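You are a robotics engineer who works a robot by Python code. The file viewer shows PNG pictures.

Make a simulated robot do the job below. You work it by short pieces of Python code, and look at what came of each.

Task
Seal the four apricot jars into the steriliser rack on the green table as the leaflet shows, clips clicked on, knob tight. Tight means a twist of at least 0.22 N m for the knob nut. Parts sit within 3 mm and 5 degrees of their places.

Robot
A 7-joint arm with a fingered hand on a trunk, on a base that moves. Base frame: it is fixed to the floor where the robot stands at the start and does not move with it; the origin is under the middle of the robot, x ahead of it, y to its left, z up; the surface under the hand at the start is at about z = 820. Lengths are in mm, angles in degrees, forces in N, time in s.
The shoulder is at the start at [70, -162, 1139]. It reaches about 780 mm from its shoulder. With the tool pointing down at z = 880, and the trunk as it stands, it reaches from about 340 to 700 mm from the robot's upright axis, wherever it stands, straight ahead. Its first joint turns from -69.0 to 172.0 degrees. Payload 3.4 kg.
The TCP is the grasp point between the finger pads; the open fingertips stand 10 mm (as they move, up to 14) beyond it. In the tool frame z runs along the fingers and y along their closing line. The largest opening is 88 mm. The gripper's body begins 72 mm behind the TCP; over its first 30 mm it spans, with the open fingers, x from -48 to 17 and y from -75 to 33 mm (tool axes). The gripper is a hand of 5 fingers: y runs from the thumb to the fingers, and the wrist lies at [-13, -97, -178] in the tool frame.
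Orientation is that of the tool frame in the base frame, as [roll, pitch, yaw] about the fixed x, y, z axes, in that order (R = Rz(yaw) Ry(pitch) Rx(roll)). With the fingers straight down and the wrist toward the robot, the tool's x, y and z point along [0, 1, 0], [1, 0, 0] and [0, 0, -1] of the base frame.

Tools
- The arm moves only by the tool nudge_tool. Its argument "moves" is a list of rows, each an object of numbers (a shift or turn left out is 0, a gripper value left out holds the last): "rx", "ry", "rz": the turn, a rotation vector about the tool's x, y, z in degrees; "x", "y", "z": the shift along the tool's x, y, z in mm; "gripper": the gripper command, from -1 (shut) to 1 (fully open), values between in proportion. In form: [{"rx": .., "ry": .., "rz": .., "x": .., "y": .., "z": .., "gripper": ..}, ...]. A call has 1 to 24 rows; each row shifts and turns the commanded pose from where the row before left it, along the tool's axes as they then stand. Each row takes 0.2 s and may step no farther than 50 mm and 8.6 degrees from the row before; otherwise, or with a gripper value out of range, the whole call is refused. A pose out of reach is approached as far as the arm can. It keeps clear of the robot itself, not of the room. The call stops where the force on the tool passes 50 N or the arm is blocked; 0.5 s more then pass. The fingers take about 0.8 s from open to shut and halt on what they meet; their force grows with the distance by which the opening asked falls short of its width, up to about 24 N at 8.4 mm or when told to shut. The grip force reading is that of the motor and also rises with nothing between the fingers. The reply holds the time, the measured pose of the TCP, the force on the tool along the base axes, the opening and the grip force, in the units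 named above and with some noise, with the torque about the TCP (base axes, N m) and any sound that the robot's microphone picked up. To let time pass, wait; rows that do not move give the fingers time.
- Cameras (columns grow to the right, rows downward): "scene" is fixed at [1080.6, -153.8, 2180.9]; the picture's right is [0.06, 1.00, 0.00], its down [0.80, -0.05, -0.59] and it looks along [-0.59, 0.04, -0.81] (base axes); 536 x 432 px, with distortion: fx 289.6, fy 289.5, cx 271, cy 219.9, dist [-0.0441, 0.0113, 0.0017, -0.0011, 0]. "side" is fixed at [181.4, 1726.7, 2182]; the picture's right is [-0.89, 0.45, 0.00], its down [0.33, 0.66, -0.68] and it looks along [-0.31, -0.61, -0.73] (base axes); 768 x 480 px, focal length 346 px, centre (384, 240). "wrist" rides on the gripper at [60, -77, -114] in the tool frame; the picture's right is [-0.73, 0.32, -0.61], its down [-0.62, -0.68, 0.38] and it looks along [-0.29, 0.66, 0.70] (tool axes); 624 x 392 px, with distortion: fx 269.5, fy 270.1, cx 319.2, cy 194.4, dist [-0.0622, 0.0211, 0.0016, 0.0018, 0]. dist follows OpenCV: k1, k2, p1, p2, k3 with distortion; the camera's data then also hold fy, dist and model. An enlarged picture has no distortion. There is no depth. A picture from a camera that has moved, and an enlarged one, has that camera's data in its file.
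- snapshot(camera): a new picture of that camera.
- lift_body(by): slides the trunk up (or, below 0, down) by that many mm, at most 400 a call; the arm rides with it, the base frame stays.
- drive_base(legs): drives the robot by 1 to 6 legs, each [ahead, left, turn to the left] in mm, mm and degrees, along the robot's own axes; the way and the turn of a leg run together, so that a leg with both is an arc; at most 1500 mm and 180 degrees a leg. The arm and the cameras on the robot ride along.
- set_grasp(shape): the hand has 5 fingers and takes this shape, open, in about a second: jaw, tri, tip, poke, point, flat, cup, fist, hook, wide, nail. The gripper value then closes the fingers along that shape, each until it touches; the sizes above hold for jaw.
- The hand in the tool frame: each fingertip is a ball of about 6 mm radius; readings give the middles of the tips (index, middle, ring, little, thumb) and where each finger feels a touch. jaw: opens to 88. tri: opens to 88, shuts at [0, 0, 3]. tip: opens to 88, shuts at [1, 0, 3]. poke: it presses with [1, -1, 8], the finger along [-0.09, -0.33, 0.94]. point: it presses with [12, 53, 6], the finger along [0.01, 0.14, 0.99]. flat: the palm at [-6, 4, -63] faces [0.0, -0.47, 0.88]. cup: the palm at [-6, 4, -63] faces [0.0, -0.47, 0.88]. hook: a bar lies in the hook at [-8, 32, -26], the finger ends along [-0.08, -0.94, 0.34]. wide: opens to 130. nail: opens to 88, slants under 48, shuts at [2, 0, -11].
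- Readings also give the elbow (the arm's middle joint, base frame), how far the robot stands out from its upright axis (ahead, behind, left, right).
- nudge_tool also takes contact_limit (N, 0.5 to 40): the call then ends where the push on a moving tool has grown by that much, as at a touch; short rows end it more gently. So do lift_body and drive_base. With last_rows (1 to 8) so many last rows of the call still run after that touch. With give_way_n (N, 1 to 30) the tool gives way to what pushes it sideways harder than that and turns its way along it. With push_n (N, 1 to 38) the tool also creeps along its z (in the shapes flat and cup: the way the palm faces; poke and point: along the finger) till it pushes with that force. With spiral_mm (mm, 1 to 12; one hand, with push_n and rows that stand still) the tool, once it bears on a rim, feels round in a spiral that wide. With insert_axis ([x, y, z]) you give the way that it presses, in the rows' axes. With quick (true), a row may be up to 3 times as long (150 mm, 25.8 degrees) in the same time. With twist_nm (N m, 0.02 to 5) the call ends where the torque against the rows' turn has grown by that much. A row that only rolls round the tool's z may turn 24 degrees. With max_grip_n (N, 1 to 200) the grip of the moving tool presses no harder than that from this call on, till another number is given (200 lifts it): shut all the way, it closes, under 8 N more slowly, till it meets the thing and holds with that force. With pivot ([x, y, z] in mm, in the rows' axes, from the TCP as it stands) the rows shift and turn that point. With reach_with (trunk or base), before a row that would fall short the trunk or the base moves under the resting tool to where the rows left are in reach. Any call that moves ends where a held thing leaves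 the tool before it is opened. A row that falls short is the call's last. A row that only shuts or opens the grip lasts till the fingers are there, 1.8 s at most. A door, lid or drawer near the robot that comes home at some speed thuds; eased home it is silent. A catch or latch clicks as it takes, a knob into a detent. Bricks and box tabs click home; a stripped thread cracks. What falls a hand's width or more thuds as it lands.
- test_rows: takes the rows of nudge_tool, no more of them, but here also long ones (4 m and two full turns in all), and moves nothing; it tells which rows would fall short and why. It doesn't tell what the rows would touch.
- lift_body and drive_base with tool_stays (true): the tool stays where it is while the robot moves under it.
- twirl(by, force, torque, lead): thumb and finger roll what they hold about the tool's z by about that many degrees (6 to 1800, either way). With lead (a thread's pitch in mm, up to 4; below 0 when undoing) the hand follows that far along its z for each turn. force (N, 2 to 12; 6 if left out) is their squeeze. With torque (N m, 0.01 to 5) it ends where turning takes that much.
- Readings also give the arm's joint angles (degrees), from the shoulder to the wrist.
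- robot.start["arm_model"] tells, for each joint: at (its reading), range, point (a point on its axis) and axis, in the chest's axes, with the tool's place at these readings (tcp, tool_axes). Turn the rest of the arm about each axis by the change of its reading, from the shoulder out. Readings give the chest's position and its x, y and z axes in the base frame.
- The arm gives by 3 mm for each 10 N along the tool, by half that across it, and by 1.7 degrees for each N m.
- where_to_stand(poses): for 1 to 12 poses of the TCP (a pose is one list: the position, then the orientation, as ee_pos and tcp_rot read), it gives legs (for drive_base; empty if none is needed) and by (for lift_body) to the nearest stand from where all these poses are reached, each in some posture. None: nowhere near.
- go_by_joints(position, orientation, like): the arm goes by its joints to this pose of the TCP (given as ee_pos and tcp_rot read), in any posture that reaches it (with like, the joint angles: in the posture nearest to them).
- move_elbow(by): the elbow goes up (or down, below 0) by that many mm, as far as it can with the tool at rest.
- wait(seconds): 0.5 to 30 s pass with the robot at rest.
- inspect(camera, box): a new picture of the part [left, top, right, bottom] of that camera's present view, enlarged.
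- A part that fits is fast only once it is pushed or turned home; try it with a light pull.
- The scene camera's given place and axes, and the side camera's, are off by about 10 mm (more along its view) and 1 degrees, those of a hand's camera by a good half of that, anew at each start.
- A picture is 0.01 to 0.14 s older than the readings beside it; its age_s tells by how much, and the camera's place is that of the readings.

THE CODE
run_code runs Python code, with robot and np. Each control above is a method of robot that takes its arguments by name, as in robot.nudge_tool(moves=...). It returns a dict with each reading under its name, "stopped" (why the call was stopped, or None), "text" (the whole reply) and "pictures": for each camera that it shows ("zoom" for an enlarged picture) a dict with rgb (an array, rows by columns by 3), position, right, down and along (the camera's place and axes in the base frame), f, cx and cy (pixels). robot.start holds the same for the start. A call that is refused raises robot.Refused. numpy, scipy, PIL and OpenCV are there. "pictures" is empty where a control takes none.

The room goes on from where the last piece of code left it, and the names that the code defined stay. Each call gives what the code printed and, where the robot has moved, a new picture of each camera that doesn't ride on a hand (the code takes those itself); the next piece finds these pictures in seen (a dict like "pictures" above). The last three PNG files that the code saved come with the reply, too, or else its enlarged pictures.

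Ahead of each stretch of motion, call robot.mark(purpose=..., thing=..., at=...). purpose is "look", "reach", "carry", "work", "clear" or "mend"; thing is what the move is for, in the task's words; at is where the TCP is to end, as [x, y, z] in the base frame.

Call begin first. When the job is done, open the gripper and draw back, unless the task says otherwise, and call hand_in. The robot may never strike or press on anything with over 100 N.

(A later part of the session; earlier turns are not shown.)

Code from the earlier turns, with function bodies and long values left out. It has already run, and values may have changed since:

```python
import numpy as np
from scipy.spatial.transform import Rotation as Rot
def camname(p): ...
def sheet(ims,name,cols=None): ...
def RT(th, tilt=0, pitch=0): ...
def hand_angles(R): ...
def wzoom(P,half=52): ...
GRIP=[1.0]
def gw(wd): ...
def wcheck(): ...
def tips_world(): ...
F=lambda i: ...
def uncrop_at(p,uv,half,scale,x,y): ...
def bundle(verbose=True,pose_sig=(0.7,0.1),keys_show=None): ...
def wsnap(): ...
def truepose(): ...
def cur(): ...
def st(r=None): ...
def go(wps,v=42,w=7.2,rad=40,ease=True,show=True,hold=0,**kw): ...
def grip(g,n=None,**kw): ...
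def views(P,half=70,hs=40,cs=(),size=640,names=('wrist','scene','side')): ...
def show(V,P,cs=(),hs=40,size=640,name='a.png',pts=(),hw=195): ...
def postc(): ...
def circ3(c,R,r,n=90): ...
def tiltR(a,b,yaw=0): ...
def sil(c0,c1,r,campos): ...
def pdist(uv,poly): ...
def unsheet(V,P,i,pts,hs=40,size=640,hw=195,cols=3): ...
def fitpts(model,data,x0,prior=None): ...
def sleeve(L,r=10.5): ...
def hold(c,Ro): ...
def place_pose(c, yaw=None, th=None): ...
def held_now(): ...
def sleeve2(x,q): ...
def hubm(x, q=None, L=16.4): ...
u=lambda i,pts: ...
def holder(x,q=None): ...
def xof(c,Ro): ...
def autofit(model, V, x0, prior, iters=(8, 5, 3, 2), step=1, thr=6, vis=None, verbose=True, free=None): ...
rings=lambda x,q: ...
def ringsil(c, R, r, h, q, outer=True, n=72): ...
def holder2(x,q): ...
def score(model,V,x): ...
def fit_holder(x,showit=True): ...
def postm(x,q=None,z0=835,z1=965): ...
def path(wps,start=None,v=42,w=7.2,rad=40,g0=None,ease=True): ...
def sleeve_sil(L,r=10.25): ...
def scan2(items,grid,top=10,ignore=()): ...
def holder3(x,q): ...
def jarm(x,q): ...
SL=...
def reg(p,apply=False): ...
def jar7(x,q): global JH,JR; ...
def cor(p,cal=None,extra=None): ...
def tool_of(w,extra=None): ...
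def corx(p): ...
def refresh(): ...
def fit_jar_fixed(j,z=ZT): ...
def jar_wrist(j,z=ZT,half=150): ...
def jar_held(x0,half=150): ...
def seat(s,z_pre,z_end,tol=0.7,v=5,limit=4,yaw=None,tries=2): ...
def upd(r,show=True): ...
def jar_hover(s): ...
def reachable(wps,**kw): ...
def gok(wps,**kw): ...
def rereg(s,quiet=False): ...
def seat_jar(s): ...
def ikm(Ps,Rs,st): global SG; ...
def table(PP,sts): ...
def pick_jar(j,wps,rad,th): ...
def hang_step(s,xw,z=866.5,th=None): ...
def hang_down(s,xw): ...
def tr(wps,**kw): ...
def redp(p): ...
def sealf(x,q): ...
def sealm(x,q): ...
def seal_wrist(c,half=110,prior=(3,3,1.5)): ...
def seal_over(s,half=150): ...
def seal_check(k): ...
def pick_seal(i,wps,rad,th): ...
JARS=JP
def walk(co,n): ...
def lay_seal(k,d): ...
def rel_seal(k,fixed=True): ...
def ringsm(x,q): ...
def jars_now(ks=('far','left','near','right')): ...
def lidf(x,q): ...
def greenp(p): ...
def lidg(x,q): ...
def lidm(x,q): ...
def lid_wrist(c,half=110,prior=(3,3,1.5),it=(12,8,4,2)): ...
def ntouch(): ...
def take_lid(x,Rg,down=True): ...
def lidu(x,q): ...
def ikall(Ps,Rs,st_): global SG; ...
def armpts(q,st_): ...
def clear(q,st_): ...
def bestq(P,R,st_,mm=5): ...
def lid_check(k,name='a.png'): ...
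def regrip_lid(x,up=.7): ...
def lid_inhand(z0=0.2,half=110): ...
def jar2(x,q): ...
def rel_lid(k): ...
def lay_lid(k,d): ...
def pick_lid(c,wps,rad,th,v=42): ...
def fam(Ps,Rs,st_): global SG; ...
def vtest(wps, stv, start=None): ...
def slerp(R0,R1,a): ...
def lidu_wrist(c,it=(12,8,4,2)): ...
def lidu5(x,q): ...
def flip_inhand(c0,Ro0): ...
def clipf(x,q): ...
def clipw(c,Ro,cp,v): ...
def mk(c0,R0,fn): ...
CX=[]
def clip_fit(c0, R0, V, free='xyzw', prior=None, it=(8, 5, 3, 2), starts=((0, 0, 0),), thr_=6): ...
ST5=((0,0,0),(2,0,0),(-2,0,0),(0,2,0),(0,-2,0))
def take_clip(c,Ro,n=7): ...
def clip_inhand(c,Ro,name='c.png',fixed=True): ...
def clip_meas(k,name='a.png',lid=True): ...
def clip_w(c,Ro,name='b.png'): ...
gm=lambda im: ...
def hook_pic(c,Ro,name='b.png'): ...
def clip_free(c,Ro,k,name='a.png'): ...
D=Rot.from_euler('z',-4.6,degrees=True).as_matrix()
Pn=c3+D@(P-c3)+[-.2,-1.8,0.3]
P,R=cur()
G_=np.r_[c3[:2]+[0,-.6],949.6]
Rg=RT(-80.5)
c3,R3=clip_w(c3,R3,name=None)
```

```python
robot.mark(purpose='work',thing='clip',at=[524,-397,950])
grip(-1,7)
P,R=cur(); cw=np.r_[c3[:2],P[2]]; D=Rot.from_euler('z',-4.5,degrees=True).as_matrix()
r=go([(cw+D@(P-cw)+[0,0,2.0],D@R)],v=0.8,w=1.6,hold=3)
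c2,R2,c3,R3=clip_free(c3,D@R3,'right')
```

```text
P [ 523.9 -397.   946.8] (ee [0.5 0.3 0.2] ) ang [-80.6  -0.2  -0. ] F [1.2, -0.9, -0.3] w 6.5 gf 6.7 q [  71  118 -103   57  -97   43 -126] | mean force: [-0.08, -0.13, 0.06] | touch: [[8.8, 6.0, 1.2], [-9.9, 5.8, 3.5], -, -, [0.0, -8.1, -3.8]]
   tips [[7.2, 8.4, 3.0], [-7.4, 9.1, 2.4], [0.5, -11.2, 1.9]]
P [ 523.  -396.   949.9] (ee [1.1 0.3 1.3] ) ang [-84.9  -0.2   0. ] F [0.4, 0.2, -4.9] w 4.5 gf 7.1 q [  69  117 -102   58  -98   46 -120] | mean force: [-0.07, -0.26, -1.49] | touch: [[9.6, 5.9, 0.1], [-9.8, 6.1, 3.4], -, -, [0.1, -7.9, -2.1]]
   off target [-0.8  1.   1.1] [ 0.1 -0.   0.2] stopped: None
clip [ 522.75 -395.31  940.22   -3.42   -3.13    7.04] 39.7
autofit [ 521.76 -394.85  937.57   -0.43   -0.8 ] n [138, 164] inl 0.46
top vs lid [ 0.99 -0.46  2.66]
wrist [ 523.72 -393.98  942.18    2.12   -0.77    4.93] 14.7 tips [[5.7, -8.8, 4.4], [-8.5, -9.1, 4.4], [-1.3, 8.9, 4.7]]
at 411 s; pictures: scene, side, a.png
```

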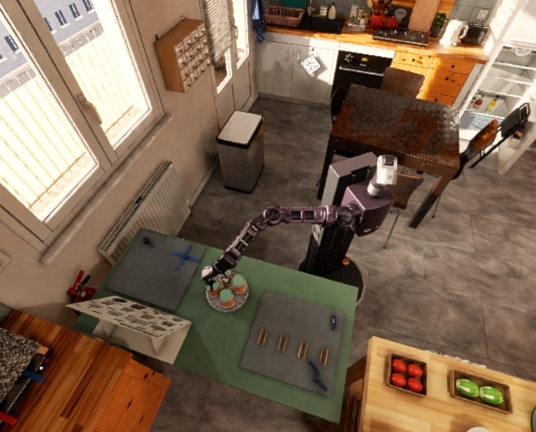

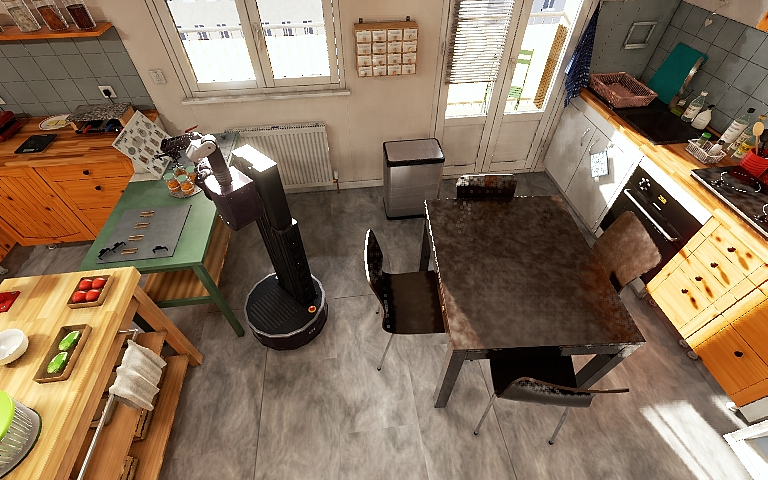

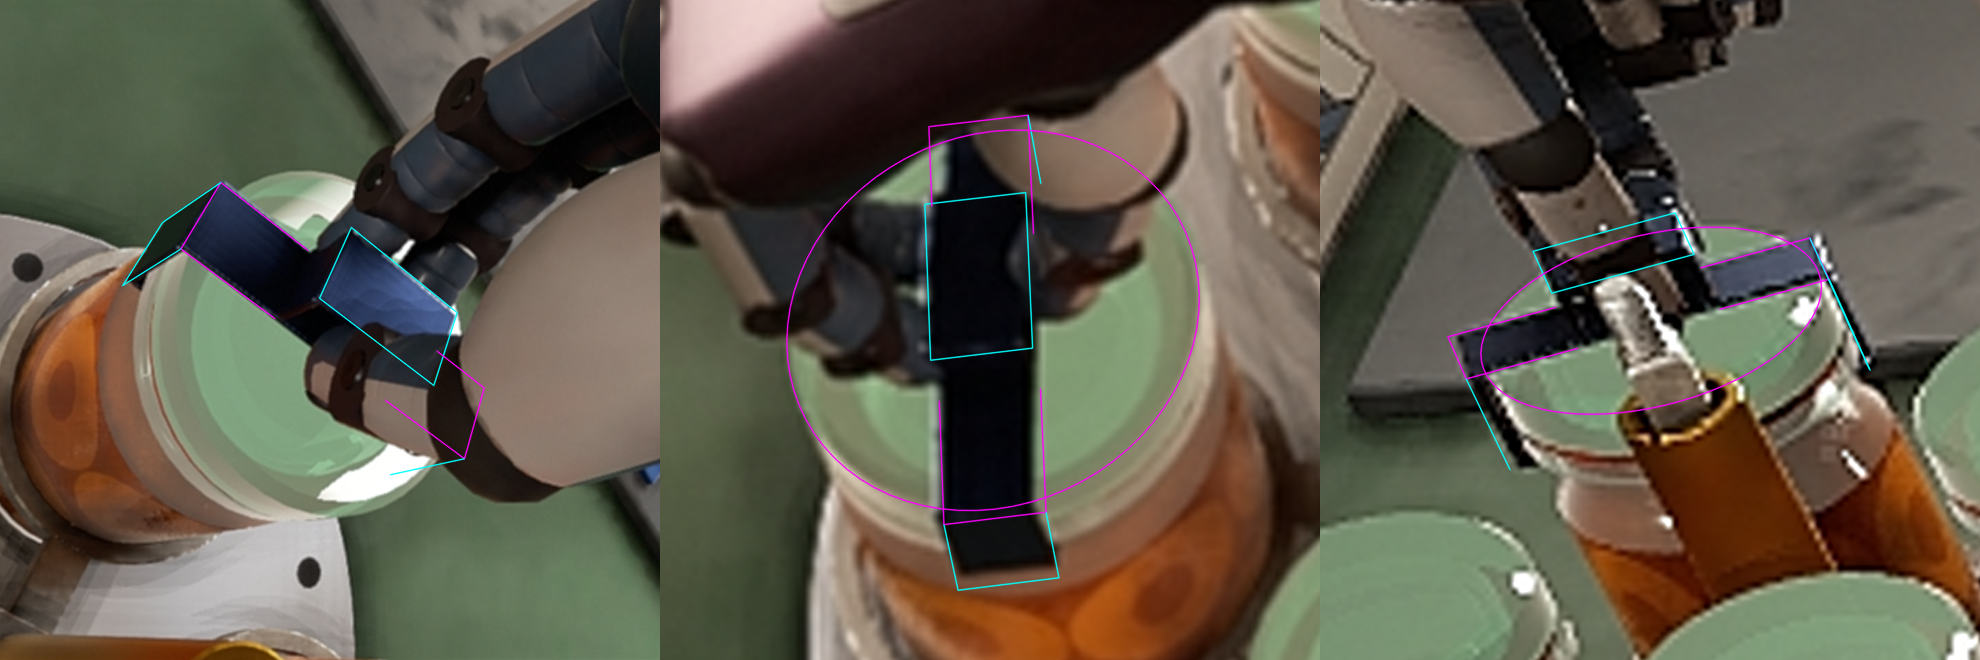

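```python
P,R=cur()
r=go([(P+[0,-.6,-2.6],R)],v=1.3,hold=1)
robot.mark(purpose='clear',thing='clip',at=[524,-397,975])
grip(gw(30))
for i in (2,3):
    c0=CX[i][:3]; V=views(c0,names=('scene','side')); c_,R_,sc,cv=clip_fit(c0,Rot.from_euler('z',CX[i][3],degrees=True).as_matrix(),V,starts=ST5); print(i,xof(c_,R_).round(2),round(sc,1))
P,R=cur()
def clip_way(i,hz=32):
    c0=CX[i][:3]; th=CX[i][3]-90; return np.r_[c0[:2],c0[2]+hz],RT(th)
Hh,Rh=clip_way(2)
wps=[(P+[0,0,35],R),(np.array([590,-385,1000]),RT(-76)),(np.array([720,-200,990]),RT(-66),gw(34)),(Hh+[-10,-15,35],Rh),(Hh,Rh)]
reachable(wps,rad=[12,40,40,20])
```

```text
P [ 523.1 -397.9  947.3] (ee [ 0.4 -0.5  0.1] ) ang [-84.8  -0.1   0.1] F [0.1, -1.2, -3.8] w 4.5 gf 7.0 q [  69  117 -103   57  -98   45 -121] | touch: [[8.8, 5.9, 1.9], [-9.9, 6.1, 4.0], -, -, [0.1, -7.6, -2.6]]
   off target [ 0.1 -1.3  0. ] [ 0.1 -0.   0.1] stopped: None
P [ 523.8 -397.6  947.9] (ee [ 0.7  0.7 -0.1] ) ang [-85.   -0.1   0. ] F [-0.1, 0.3, 0.1] w 30.0 gf 0.0 q [  70  117 -103   56  -97   45 -121] | mean force: [0.03, -0.17, -0.64]
   tips [[7.5, 20.8, 3.1], [-6.3, 21.5, 3.9], [0.1, -22.2, 3.2]]
2 [883.04  51.8  849.85   0.     0.    34.04] 35.6
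3 [946.9   69.95 849.89   0.     0.    49.49] 35.6
  reach: 20 rows, min margin 4.0 | every row is in reach
at 415 s; pictures: scene, side, 1548_zoom.png, 1549_zoom.png, 1550_zoom.png
```

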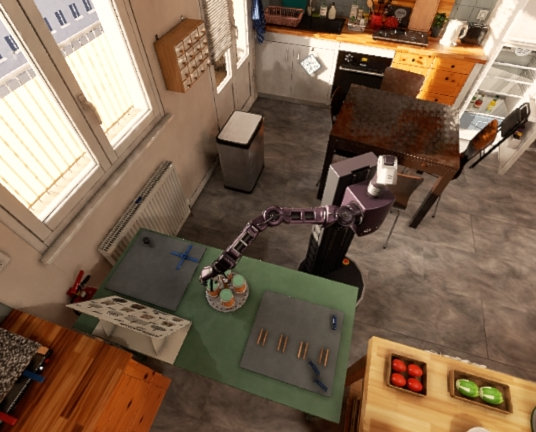

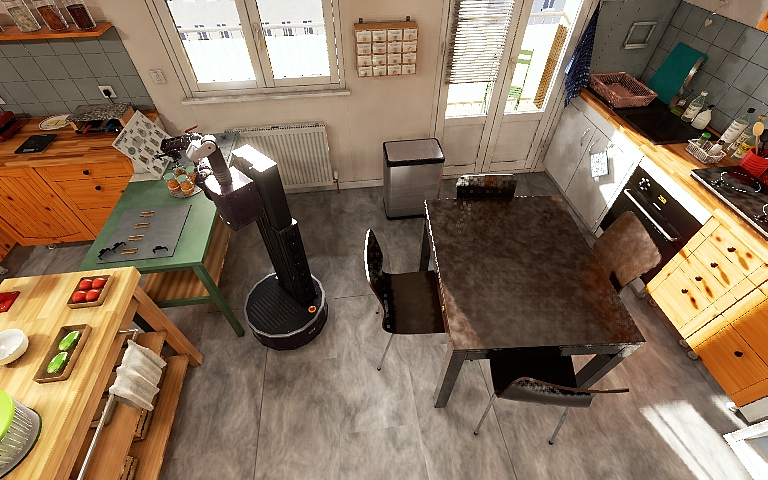

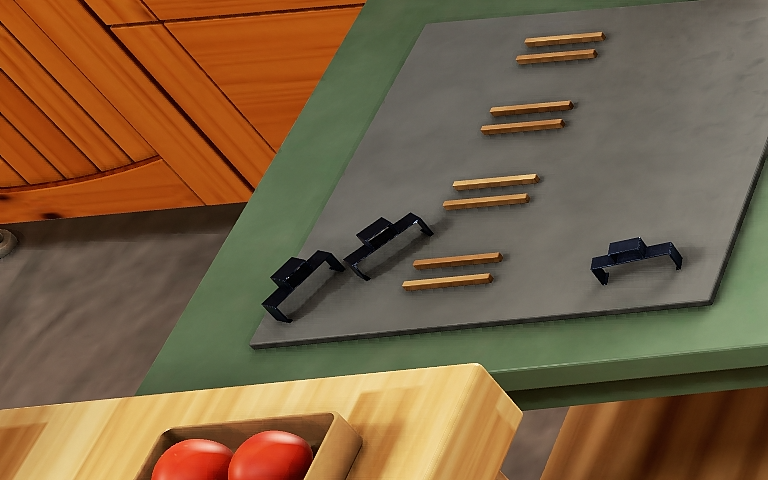

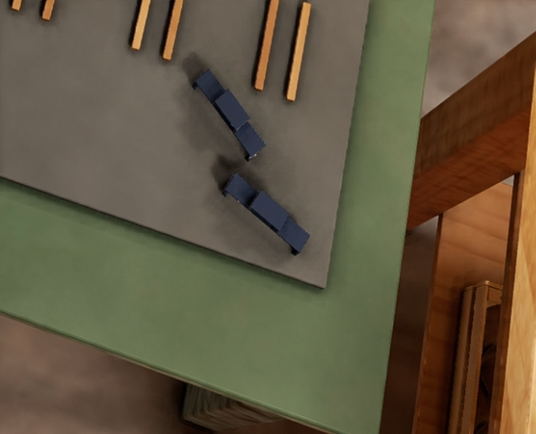

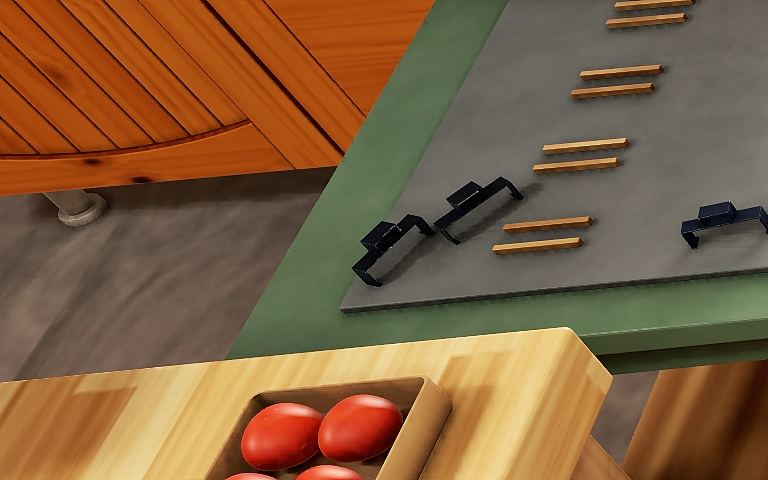

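```python
wps=[(P+[0,0,32],R),(np.array([580,-350,998]),RT(-80)),(Hh+[-25,-30,45],Rh,gw(34)),(Hh,Rh)]
robot.mark(purpose='reach',thing='clip',at=[float(x) for x in (CX[2][:3]+[0,0,8.5]).round(0)])
r=gok(wps,rad=[12,40,25],hold=1)
c0=CX[2][:3]; R0_=Rot.from_euler('z',CX[2][3],degrees=True).as_matrix(); w=wzoom(c0,110); c,Ro,sc,cv=clip_fit(c0,R0_,[w],starts=ST5); print(xof(c,Ro).round(2),sc)
im1=show([w],c,cv,size=620,hw=150,name=None)
def jar_clip(k,yaw=6.5):
    V=views(np.r_[JARS[k],935],names=('scene','side')); c0=np.r_[JARS[k],938.7]
    c2,R2,sc,cv=clip_fit(c0,Rot.from_euler('z',yaw,degrees=True).as_matrix(),V,starts=ST5); print(k,'clip',xof(c2,R2).round(2),round(sc,1),'vs slot',(c2[:2]-SL[k]).round(1))
    xs=autofit(lidm,V,[*JARS[k],935.8,0,0],[3,3,1,1,1],iters=(8,4,2),thr=3,verbose=False); print('   lid vs slot',(xs[:2]-SL[k]).round(1),'z',xs[2].round(1))
    return show(V,c2-[0,0,8],cv,hs=55,size=620,name=None)
sheet(im1+jar_clip('right'),'a.png',3); jars_now(('right',))
```

```text
reach: 19 rows, min margin 2.0 | every row is in reach
P [882.2  51.8 879.6] (ee [ 0.3 -0.8 -0.2] ) ang [-55.9  -0.3   0. ] F [0.0, 0.5, -0.7] w 32.7 gf 0.0 q [  79   61  -97   71 -128   75  -82] | 
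   off target [-0.8 -0.1 -2.3] [-0.2  0.3 -0. ] stopped: None
[883.35  52.96 851.75   0.     0.    33.93] 14.155031
right clip [ 521.92 -394.58  939.33    0.      0.      2.52] 43.0 vs slot [0.2 1.4]
   lid vs slot [-0.1  1.2] z 935.9
right [(np.float32(29.2), [0.2, -1.1]), (np.float32(27.8), [0.1, 0.5]), (np.float32(27.7), [-0.0, 0.7]), (np.float32(27.6), [-0.1, 1.0]), (np.float32(27.1), [-1.4, 0.9])]
at 420 s; pictures: scene, side, a.png
```

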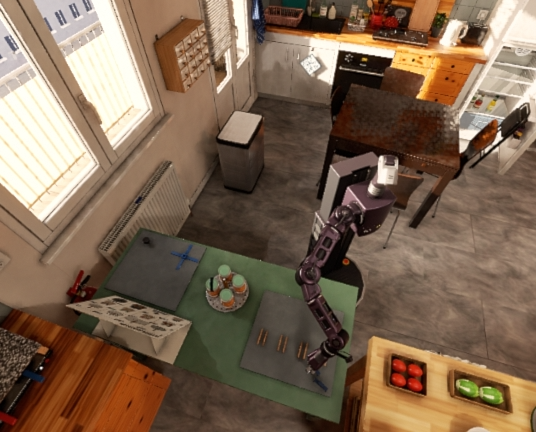

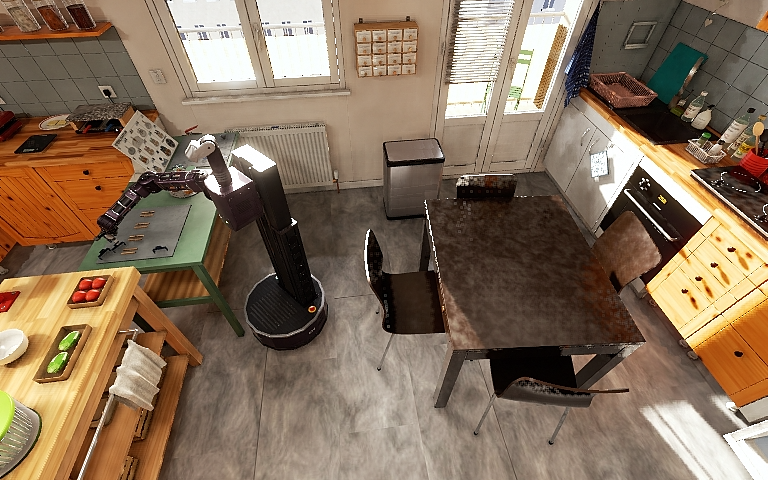

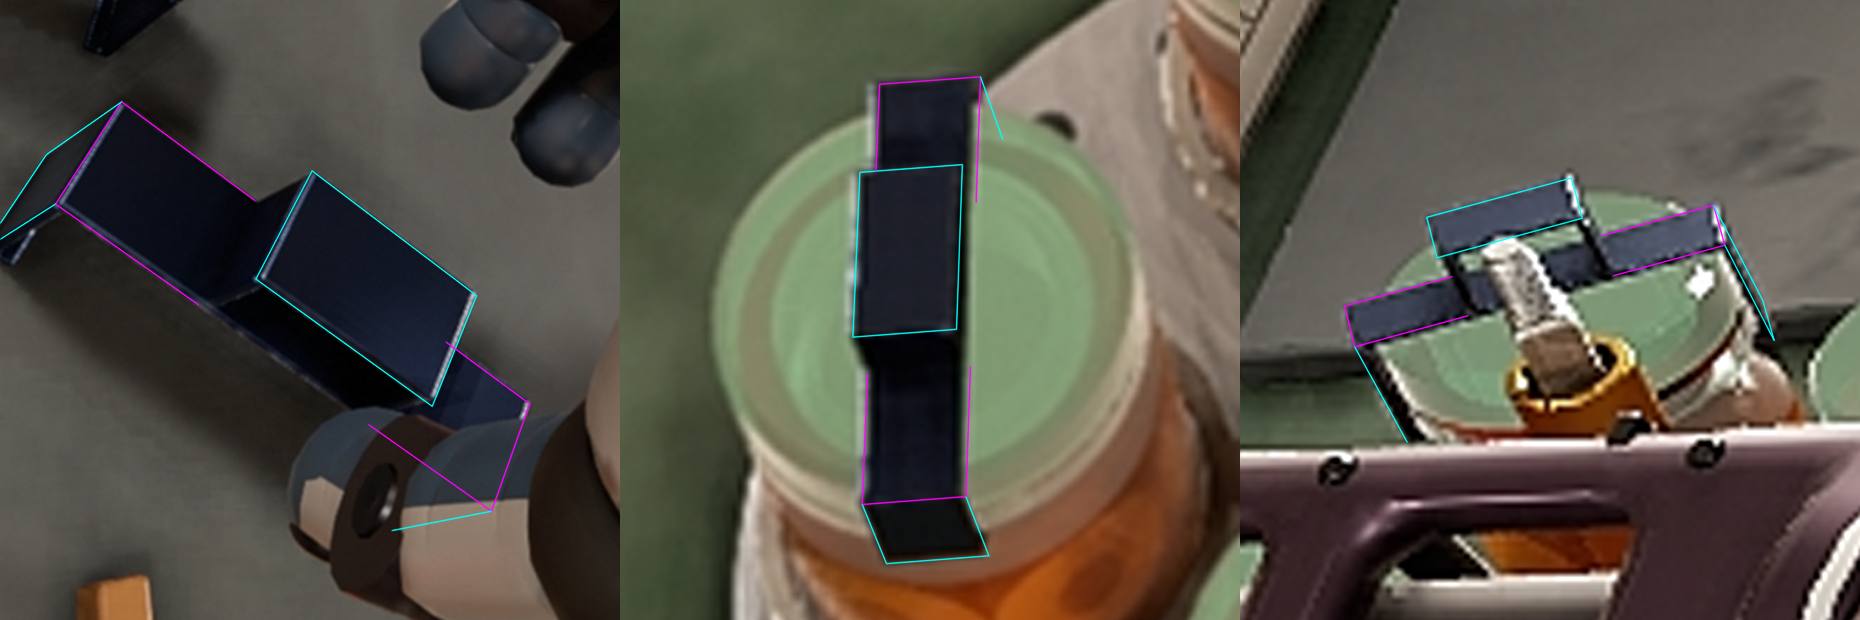

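```python
def take_clip(c,Ro,n=6,dz=12):
    yaw=xof(c,Ro)[5]; th0=hand_angles(cur()[1])[0]; th=th0+((yaw-90-th0+90)%180-90); Rg=RT(th); G=np.r_[c[:2],c[2]+dz]+Rg@[0,1,0]
    go([(G+[0,0,8],Rg),(G,Rg,gw(28))],v=6,rad=3,contact_limit=3,hold=1,show=False)
    w=wzoom(c,110); c,Ro,sc,cv=clip_fit(c,Ro,[w],starts=ST5); P,R=cur(); t=R.T@(c-P); print('in tool',t.round(1),'yaw',xof(c,Ro)[5].round(1),'th',hand_angles(R),'z',c[2].round(1))
    e=t-[0,-1,dz]
    if abs(e[0])>1.6 or abs(e[1])>2.0 or abs(e[2])>1.2:
        go([(P+R@e*.7,R)],v=3,hold=1,show=False); w=wzoom(c,110); c,Ro,sc,cv=clip_fit(c,Ro,[w],starts=ST5); P,R=cur(); t=R.T@(c-P); print('in tool',t.round(1))
    grip(-1,n); return clip_inhand(c,Ro)
c,Ro=take_clip(c-[0,0,.8],Ro)
```

```text
in tool [-0.1 -1.  11.9] yaw 33.4 th [-56.1   0.   -0.2] z 851.6
P [883.3  52.3 863.7] (ee [ 1.6 -0.5  0.2] ) ang [-56.1   0.   -0.2] F [-0.1, 0.1, -0.4] w 11.3 gf 6.4 q [  77   60  -97   69 -129   72  -80] | mean force: [0.02, 0.2, 0.26] | touch: [[9.1, 5.0, 2.4], [-9.1, 6.5, 0.6], -, -, [0.2, -8.2, 2.7]]
   tips [[7.4, 9.3, 2.8], [-6.9, 9.6, 2.7], [0.1, -13.2, 2.2]]
in hand [-1.35  0.16 13.43] [-0.02  -0.03  -0.999]
clip [882.33  51.36 850.26  -0.99  -2.07  37.13] score 11.3 tips [[8.4, -9.9, 10.2], [-5.9, -9.4, 10.5], [2.4, 12.9, 11.6]]
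at 423 s; pictures: scene, side, c.png
```

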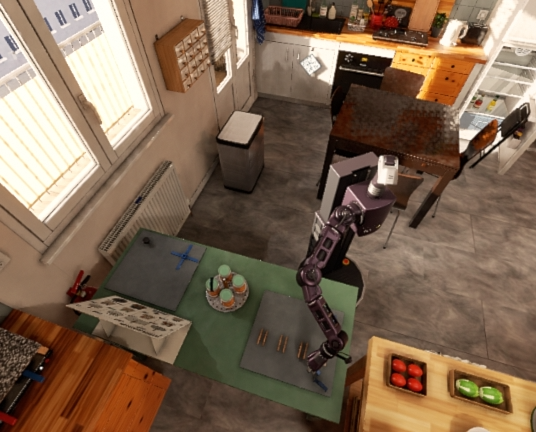

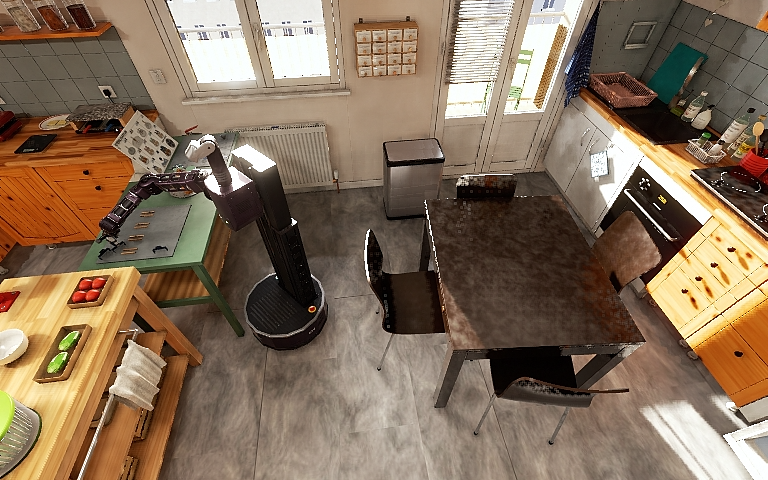

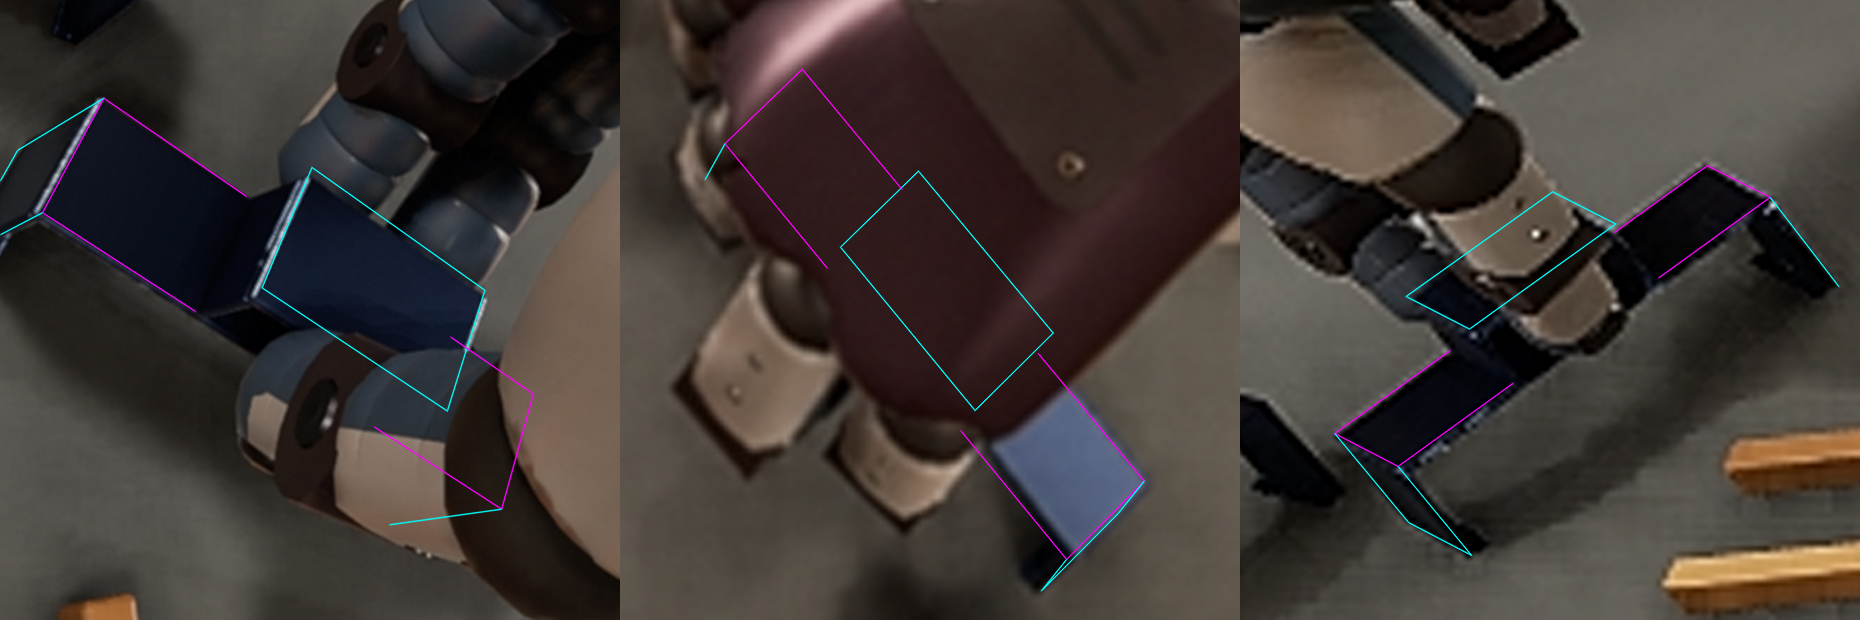

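```python
P,R=cur()
r=upd(robot.nudge_tool(moves=[{'gripper':gw(18)}]),False); GRIP[0]=gw(18)
r=go([(P+[0,0,-2.3],R)],v=2,hold=1,show=False); grip(-1,6)
c,Ro=clip_inhand(c,Ro)
```

```text
P [883.9  52.2 860.4] (ee [ 1.  -0.4  0.6] ) ang [-56.    0.1  -0.3] F [0.5, -0.2, 0.6] w 9.4 gf 6.0 q [  77   60  -97   69 -129   72  -80] | mean force: [-0.17, 0.04, 0.08] | touch: [[7.9, 6.9, -0.5], [-7.2, 7.2, 4.6], -, -, [0.2, -7.3, 0.0]]
   tips [[7.2, 8.6, 2.9], [-7.7, 7.9, 3.3], [0.4, -9.2, 1.1]]
in hand [-1.19 -1.56  6.53] [ 0.001  0.103 -0.995]
clip [882.02  52.85 853.83   4.72   3.16  34.47] score 9.2 tips [[8.3, -9.8, 4.7], [-6.6, -9.0, 4.2], [1.7, 8.1, 4.6]]
at 427 s; pictures: scene, side, c.png
```

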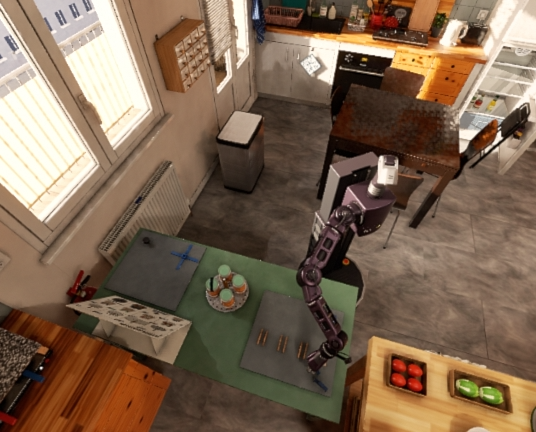

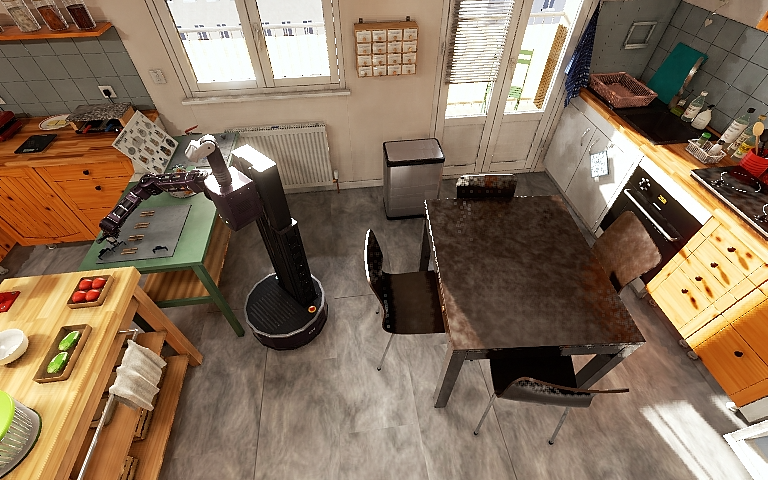

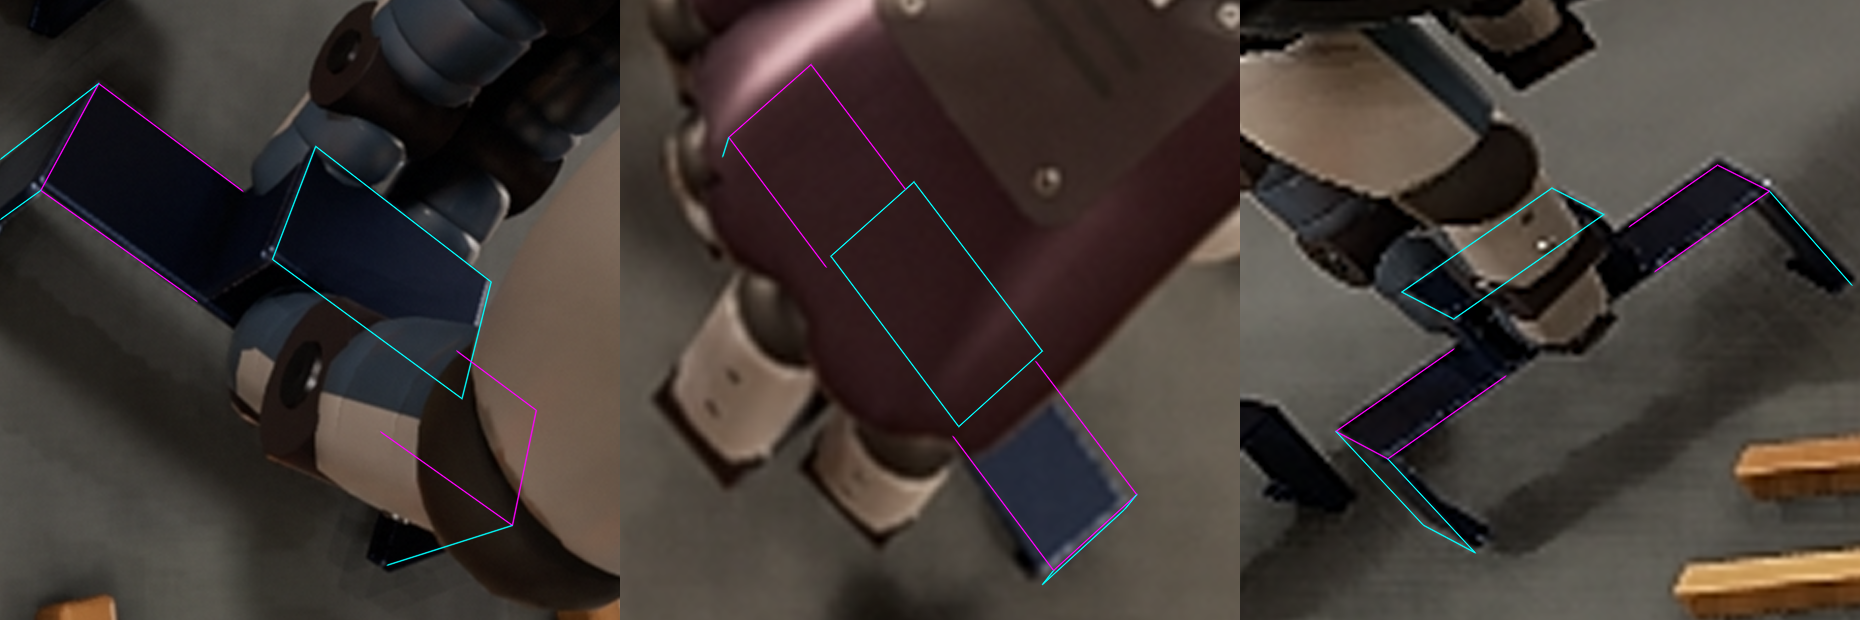

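```python
P,R=cur(); k='near'
Pp,Rp=place_pose(np.r_[JARS[k],970],yaw=6.5); print(Pp,hand_angles(Rp))
robot.mark(purpose='carry',thing='clip',at=[float(x) for x in (Pp-[0,0,30]).round(0)])
wps=[(P+[0,0,40],R),(np.array([640,-130,985]),slerp(R,Rp,.7)),(np.array([468,-268,992]),Rp),(Pp+[0,3,8],Rp),(Pp,Rp)]
r=gok(wps,v=34,rad=[25,40,30,6],hold=1)
c2,R2,xs=clip_meas(k); c3,R3=clip_w(c2,R2,name=None)
```

```text
[ 455.17209502 -342.54698671  976.66244682] [-84.    0.1  -5.9]
  reach: 23 rows, min margin -16.0 | would fall short: row 7, 8, 9, 10, 11, 12, 13, 14, 15, 16, 17, 18 (row 7: joint 3, 6 at its end (1 is at the shoulder); short by 33.0 mm and 2.0 degrees; another posture of the arm reaches the last po
Traceback (most recent call last):
  File "code218", line 6, in <module>
    r=gok(wps,v=34,rad=[25,40,30,6],hold=1)
  File "code79", line 9, in gok
    if not reachable(wps,**pk): raise RuntimeError('out of reach, nothing moved')
                                ^^^^^^^^^^^^^^^^^^^^^^^^^^^^^^^^^^^^^^^^^^^^^^^^^
RuntimeError: out of reach, nothing moved
at 427 s; pictures: scene, side
```

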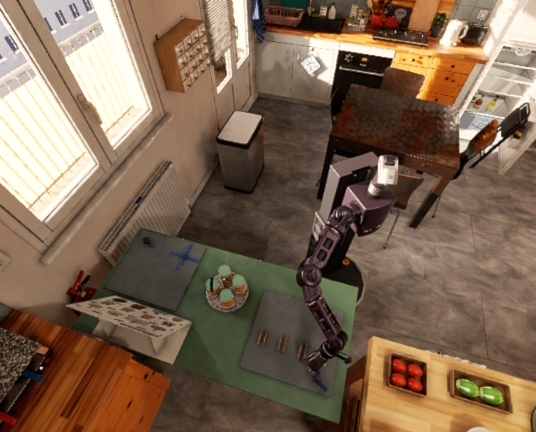

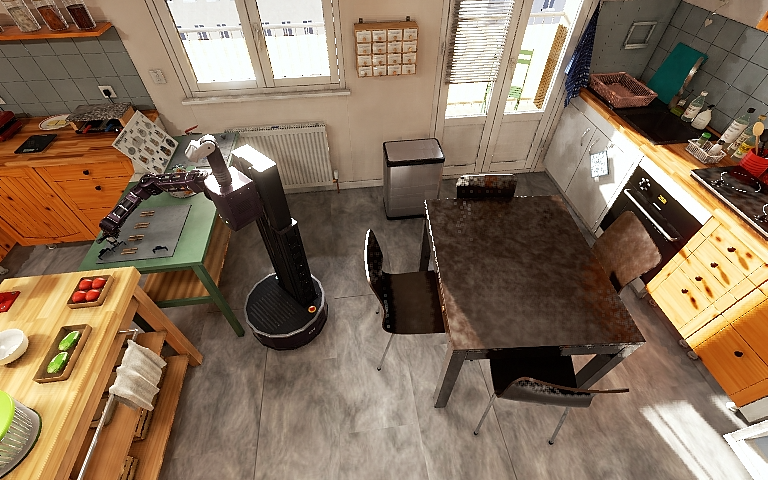

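```python
def Rth(Rp,th): return Rot.from_euler('z',th-hand_angles(Rp)[0],degrees=True).as_matrix()@Rp
for a,tha,b,thb,c_,thc in (([720,-130,940],-50,[580,-235,982],-58,[470,-275,982],-70),([740,-150,940],-56,[590,-250,982],-65,[470,-280,982],-76),([720,-130,920],-45,[580,-235,978],-50,[470,-275,980],-62)):
    wps=[(P+[0,0,30],R),(np.array(a),Rth(Rp,tha)),(np.array(b),Rth(Rp,thb)),(np.array(c_),Rth(Rp,thc)),(Pp+[0,3,4],Rth(Rp,-82)),(Pp,Rp)]
    reachable(wps,v=34,rad=[20,40,40,30,4])
```

```text
reach: 23 rows, min margin 7.0 | every row is in reach
  reach: 23 rows, min margin 9.0 | every row is in reach
  reach: 24 rows, min margin 6.0 | every row is in reach
at 427 s; pictures: scene, side
```

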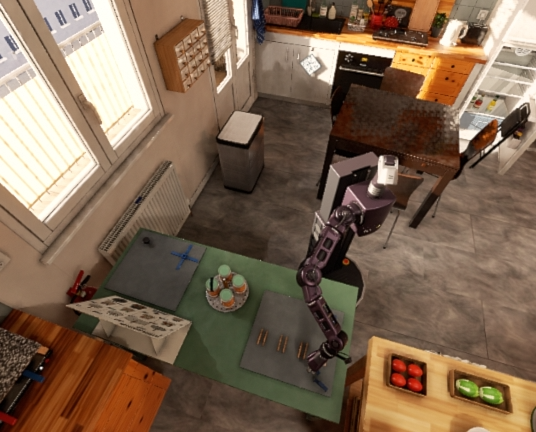

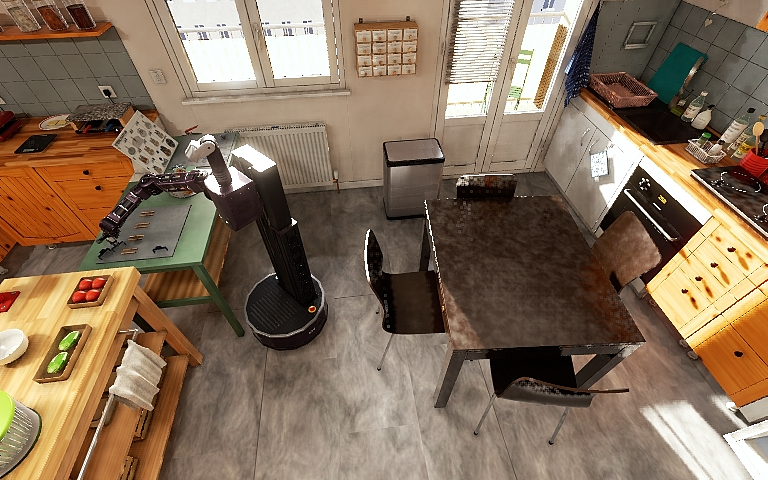

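```python
wps=[(P+[0,0,30],R),(np.array([740,-150,945]),Rth(Rp,-56)),(np.array([590,-247,984]),Rth(Rp,-65)),(np.array([466,-277,984]),Rth(Rp,-76)),(Pp+[0,3,4],Rth(Rp,-82)),(Pp,Rp)]
r=gok(wps,v=34,rad=[20,40,40,30,4],hold=1)
c2,R2,xs=clip_meas(k); c3,R3=clip_w(c2,R2,name=None)
```

```text
reach: 23 rows, min margin 8.0 | every row is in reach
P [ 454.8 -342.6  975.5] (ee [ 1.  -0.7  0.6] ) ang [-83.8   0.   -5.9] F [0.3, -0.1, -0.4] w 4.3 gf 5.9 q [  84  140  -97   91 -127   59 -109] | touch: [[8.3, 5.3, 0.4], [-8.2, 5.6, 5.9], -, -, [-0.8, -7.2, 1.4]]
   off target [-0.3 -0.1 -1.1] [0.  0.  0.2] stopped: None
clip [ 452.1  -340.71  967.64   -0.02    1.74    5.66] 37.6 moved in hand [-1.5  1.1 -1.2]
autofit [ 453.42 -341.41  935.94   -0.43    0.04] n [156, 162] inl 0.64
feet vs lid [-1.9   0.69 12.71] top vs lid [-1.32  0.7  31.7 ]
wrist [ 453.18 -340.59  968.64    1.99    2.3     6.84] 14.8
at 432 s; pictures: scene, side, a.png
```

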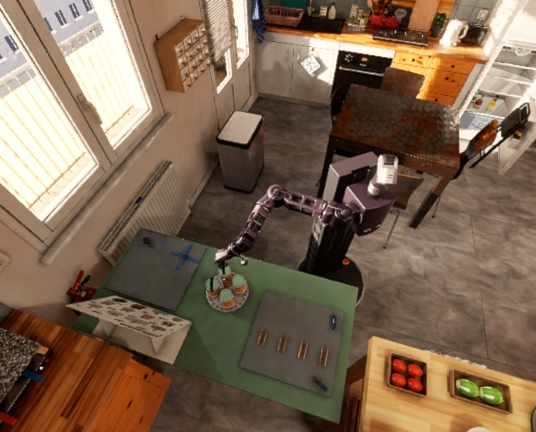

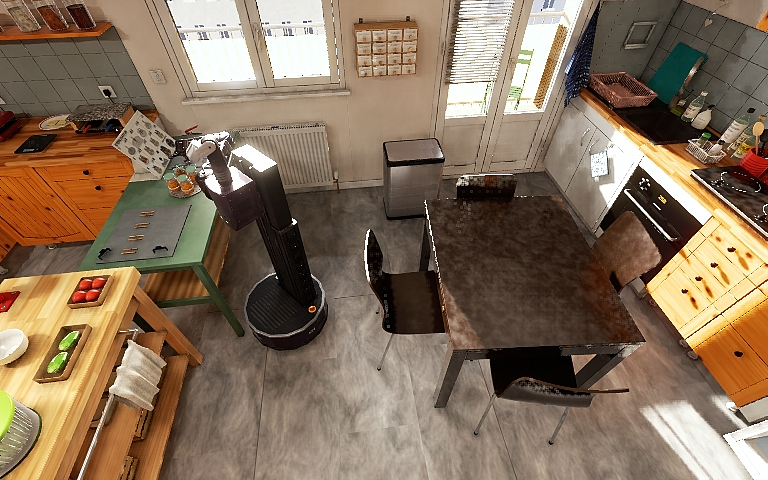

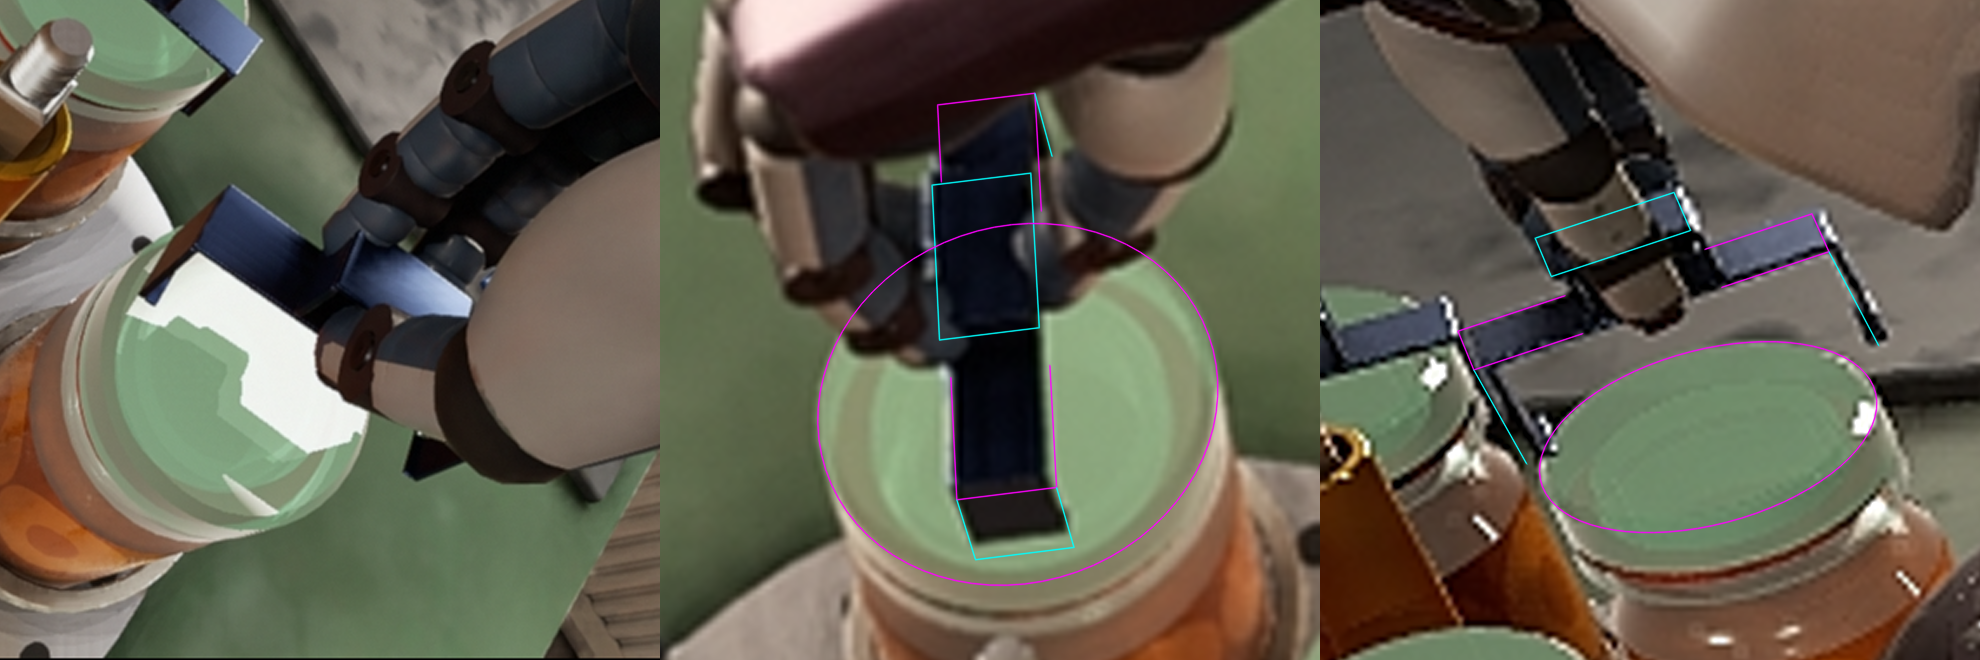

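```python
def clip_meas(k,name='a.png'):
    c,Ro=held_now(); w=wzoom(c,130); V=[w]+views(np.r_[c[:2],max(935,c[2]-12)],names=('scene','side'))
    c3,R3,sw,cw=clip_fit(c,Ro,[w],prior=[4,4,3,6,6,6],starts=ST5); c3,R3,sw,cw=clip_fit(c3,R3,[w],prior=[4,4,3,6,6,6],starts=ST5); print('wrist',xof(c3,R3).round(2),round(sw,1))
    stt=[(a,b,0) for a in(-3.5,-1.5,.5) for b in(-1.5,.5)]
    c2,R2,sc,cv=clip_fit(c3,R3,V[1:],prior=[4,4,3,1,.5,.5],starts=stt); print('fixed',xof(c2,R2).round(2),round(sc,1))
    xs=autofit(lidm,V[1:],[*JARS[k],935.8,0,0],[3,3,1,1,1],iters=(8,4,2),thr=3,verbose=False)
    print('lid',xs[:3].round(2),'feet vs lid',(c2-19*R3[:,2]-xs[:3]).round(2),'top vs lid',(c2-xs[:3]).round(2))
    show(V,np.r_[c[:2],c[2]-10],lambda z:cv(z)+[lidm(xs,cor(z))['t']] if camname(z)!='wrist' else cw(z),hs=60,size=660,hw=220,name=name)
    return c2,R3,xs
c2,R3,xs=clip_meas(k)
```

```text
wrist [ 453.15 -340.64  968.59    2.24    2.32    6.96] 15.1
fixed [ 450.   -341.13  967.64   -0.91    1.95    5.51] 38.2
lid [ 453.44 -341.41  935.93] feet vs lid [-4.21  1.03 12.75] top vs lid [-3.44  0.29 31.72]
at 432 s; pictures: a.png
```

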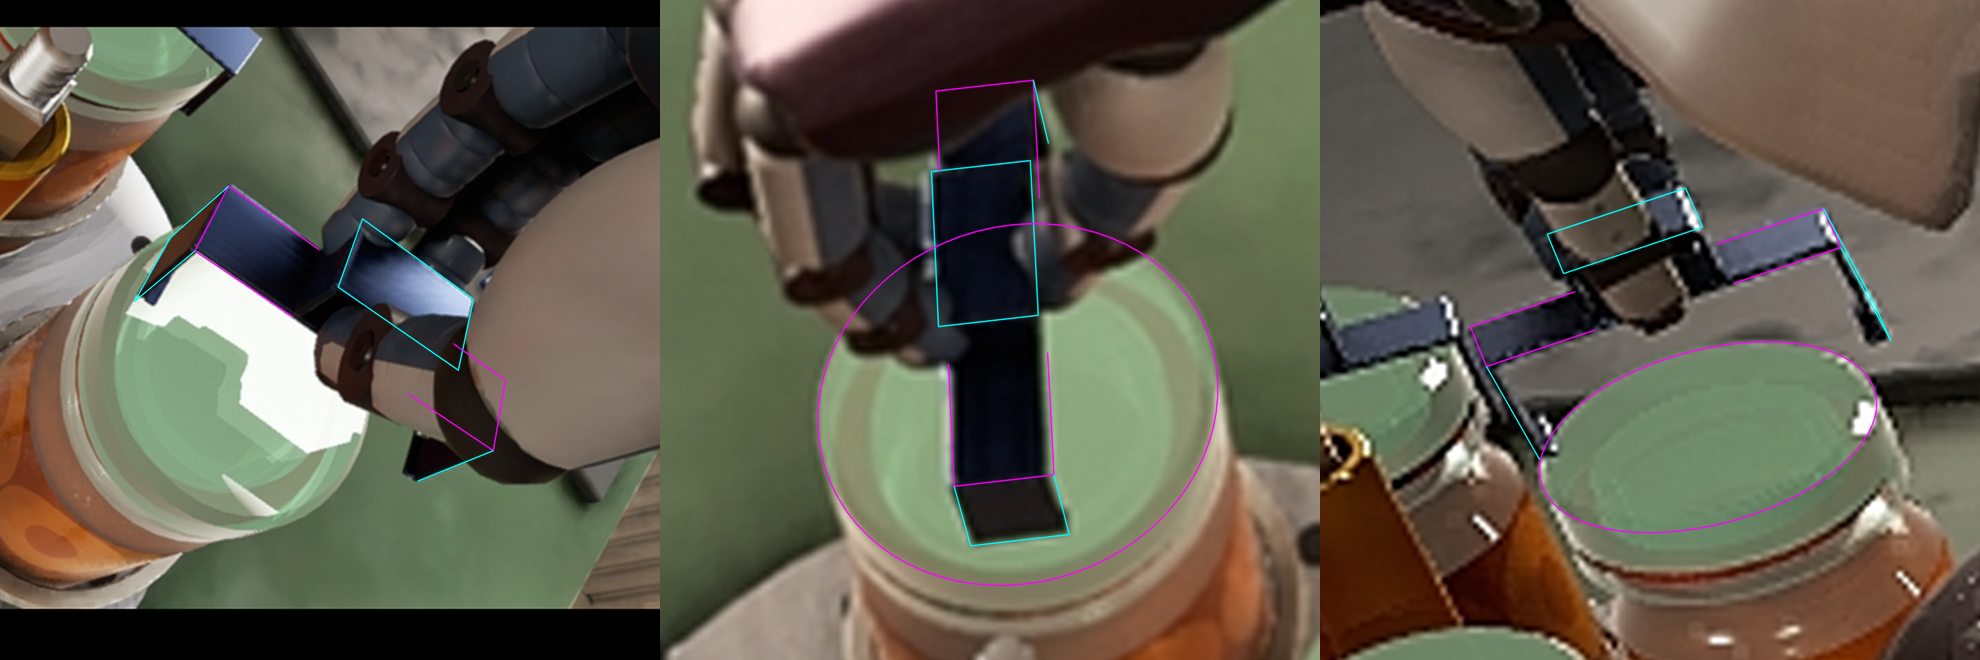

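```python
def clip_aim(c2,R3,tgt,z,damp=.5):
    x=xof(c2,R3); Rr=Rot.from_rotvec([x[3]*damp,x[4],0],degrees=True).as_matrix()@Rot.from_euler('z',x[5],degrees=True).as_matrix()
    hold(c2,Rr); return place_pose(np.r_[tgt,z],yaw=7)
tgt=np.array([453.5,-341.4]); P1,R1=clip_aim(c2,R3,tgt,959)
r=gok([(P1,R1)],v=4,hold=1,contact_limit=3)
c2,R3,xs=clip_meas(k)
```

```text
in hand [-4.66 -2.79  7.62] [ 0.039  0.126 -0.991]
  reach: 4 rows, min margin 14.0 | every row is in reach
P [ 457.6 -341.2  967.4] (ee [0.7 0.4 0.5] ) ang [-84.1   2.3  -6.9] F [0.0, 0.1, 0.1] w 4.3 gf 5.7 q [  86  140  -99   92 -130   57 -106] | touch: [[8.1, 6.2, 0.3], [-8.1, 6.6, 5.6], -, -, [0.1, -7.9, 1.4]]
   off target [-0.4  1.5  0.3] [ 0.3 -0.  -0.1] stopped: None
wrist [ 456.27 -339.31  960.45    1.21   -0.18    6.81] 15.0
fixed [ 455.2  -340.02  959.51   -1.64    2.23    5.24] 39.8
lid [ 453.64 -341.44  935.83] feet vs lid [1.62 1.82 4.68] top vs lid [ 1.56  1.42 23.68]
at 434 s; pictures: scene, side, a.png
```

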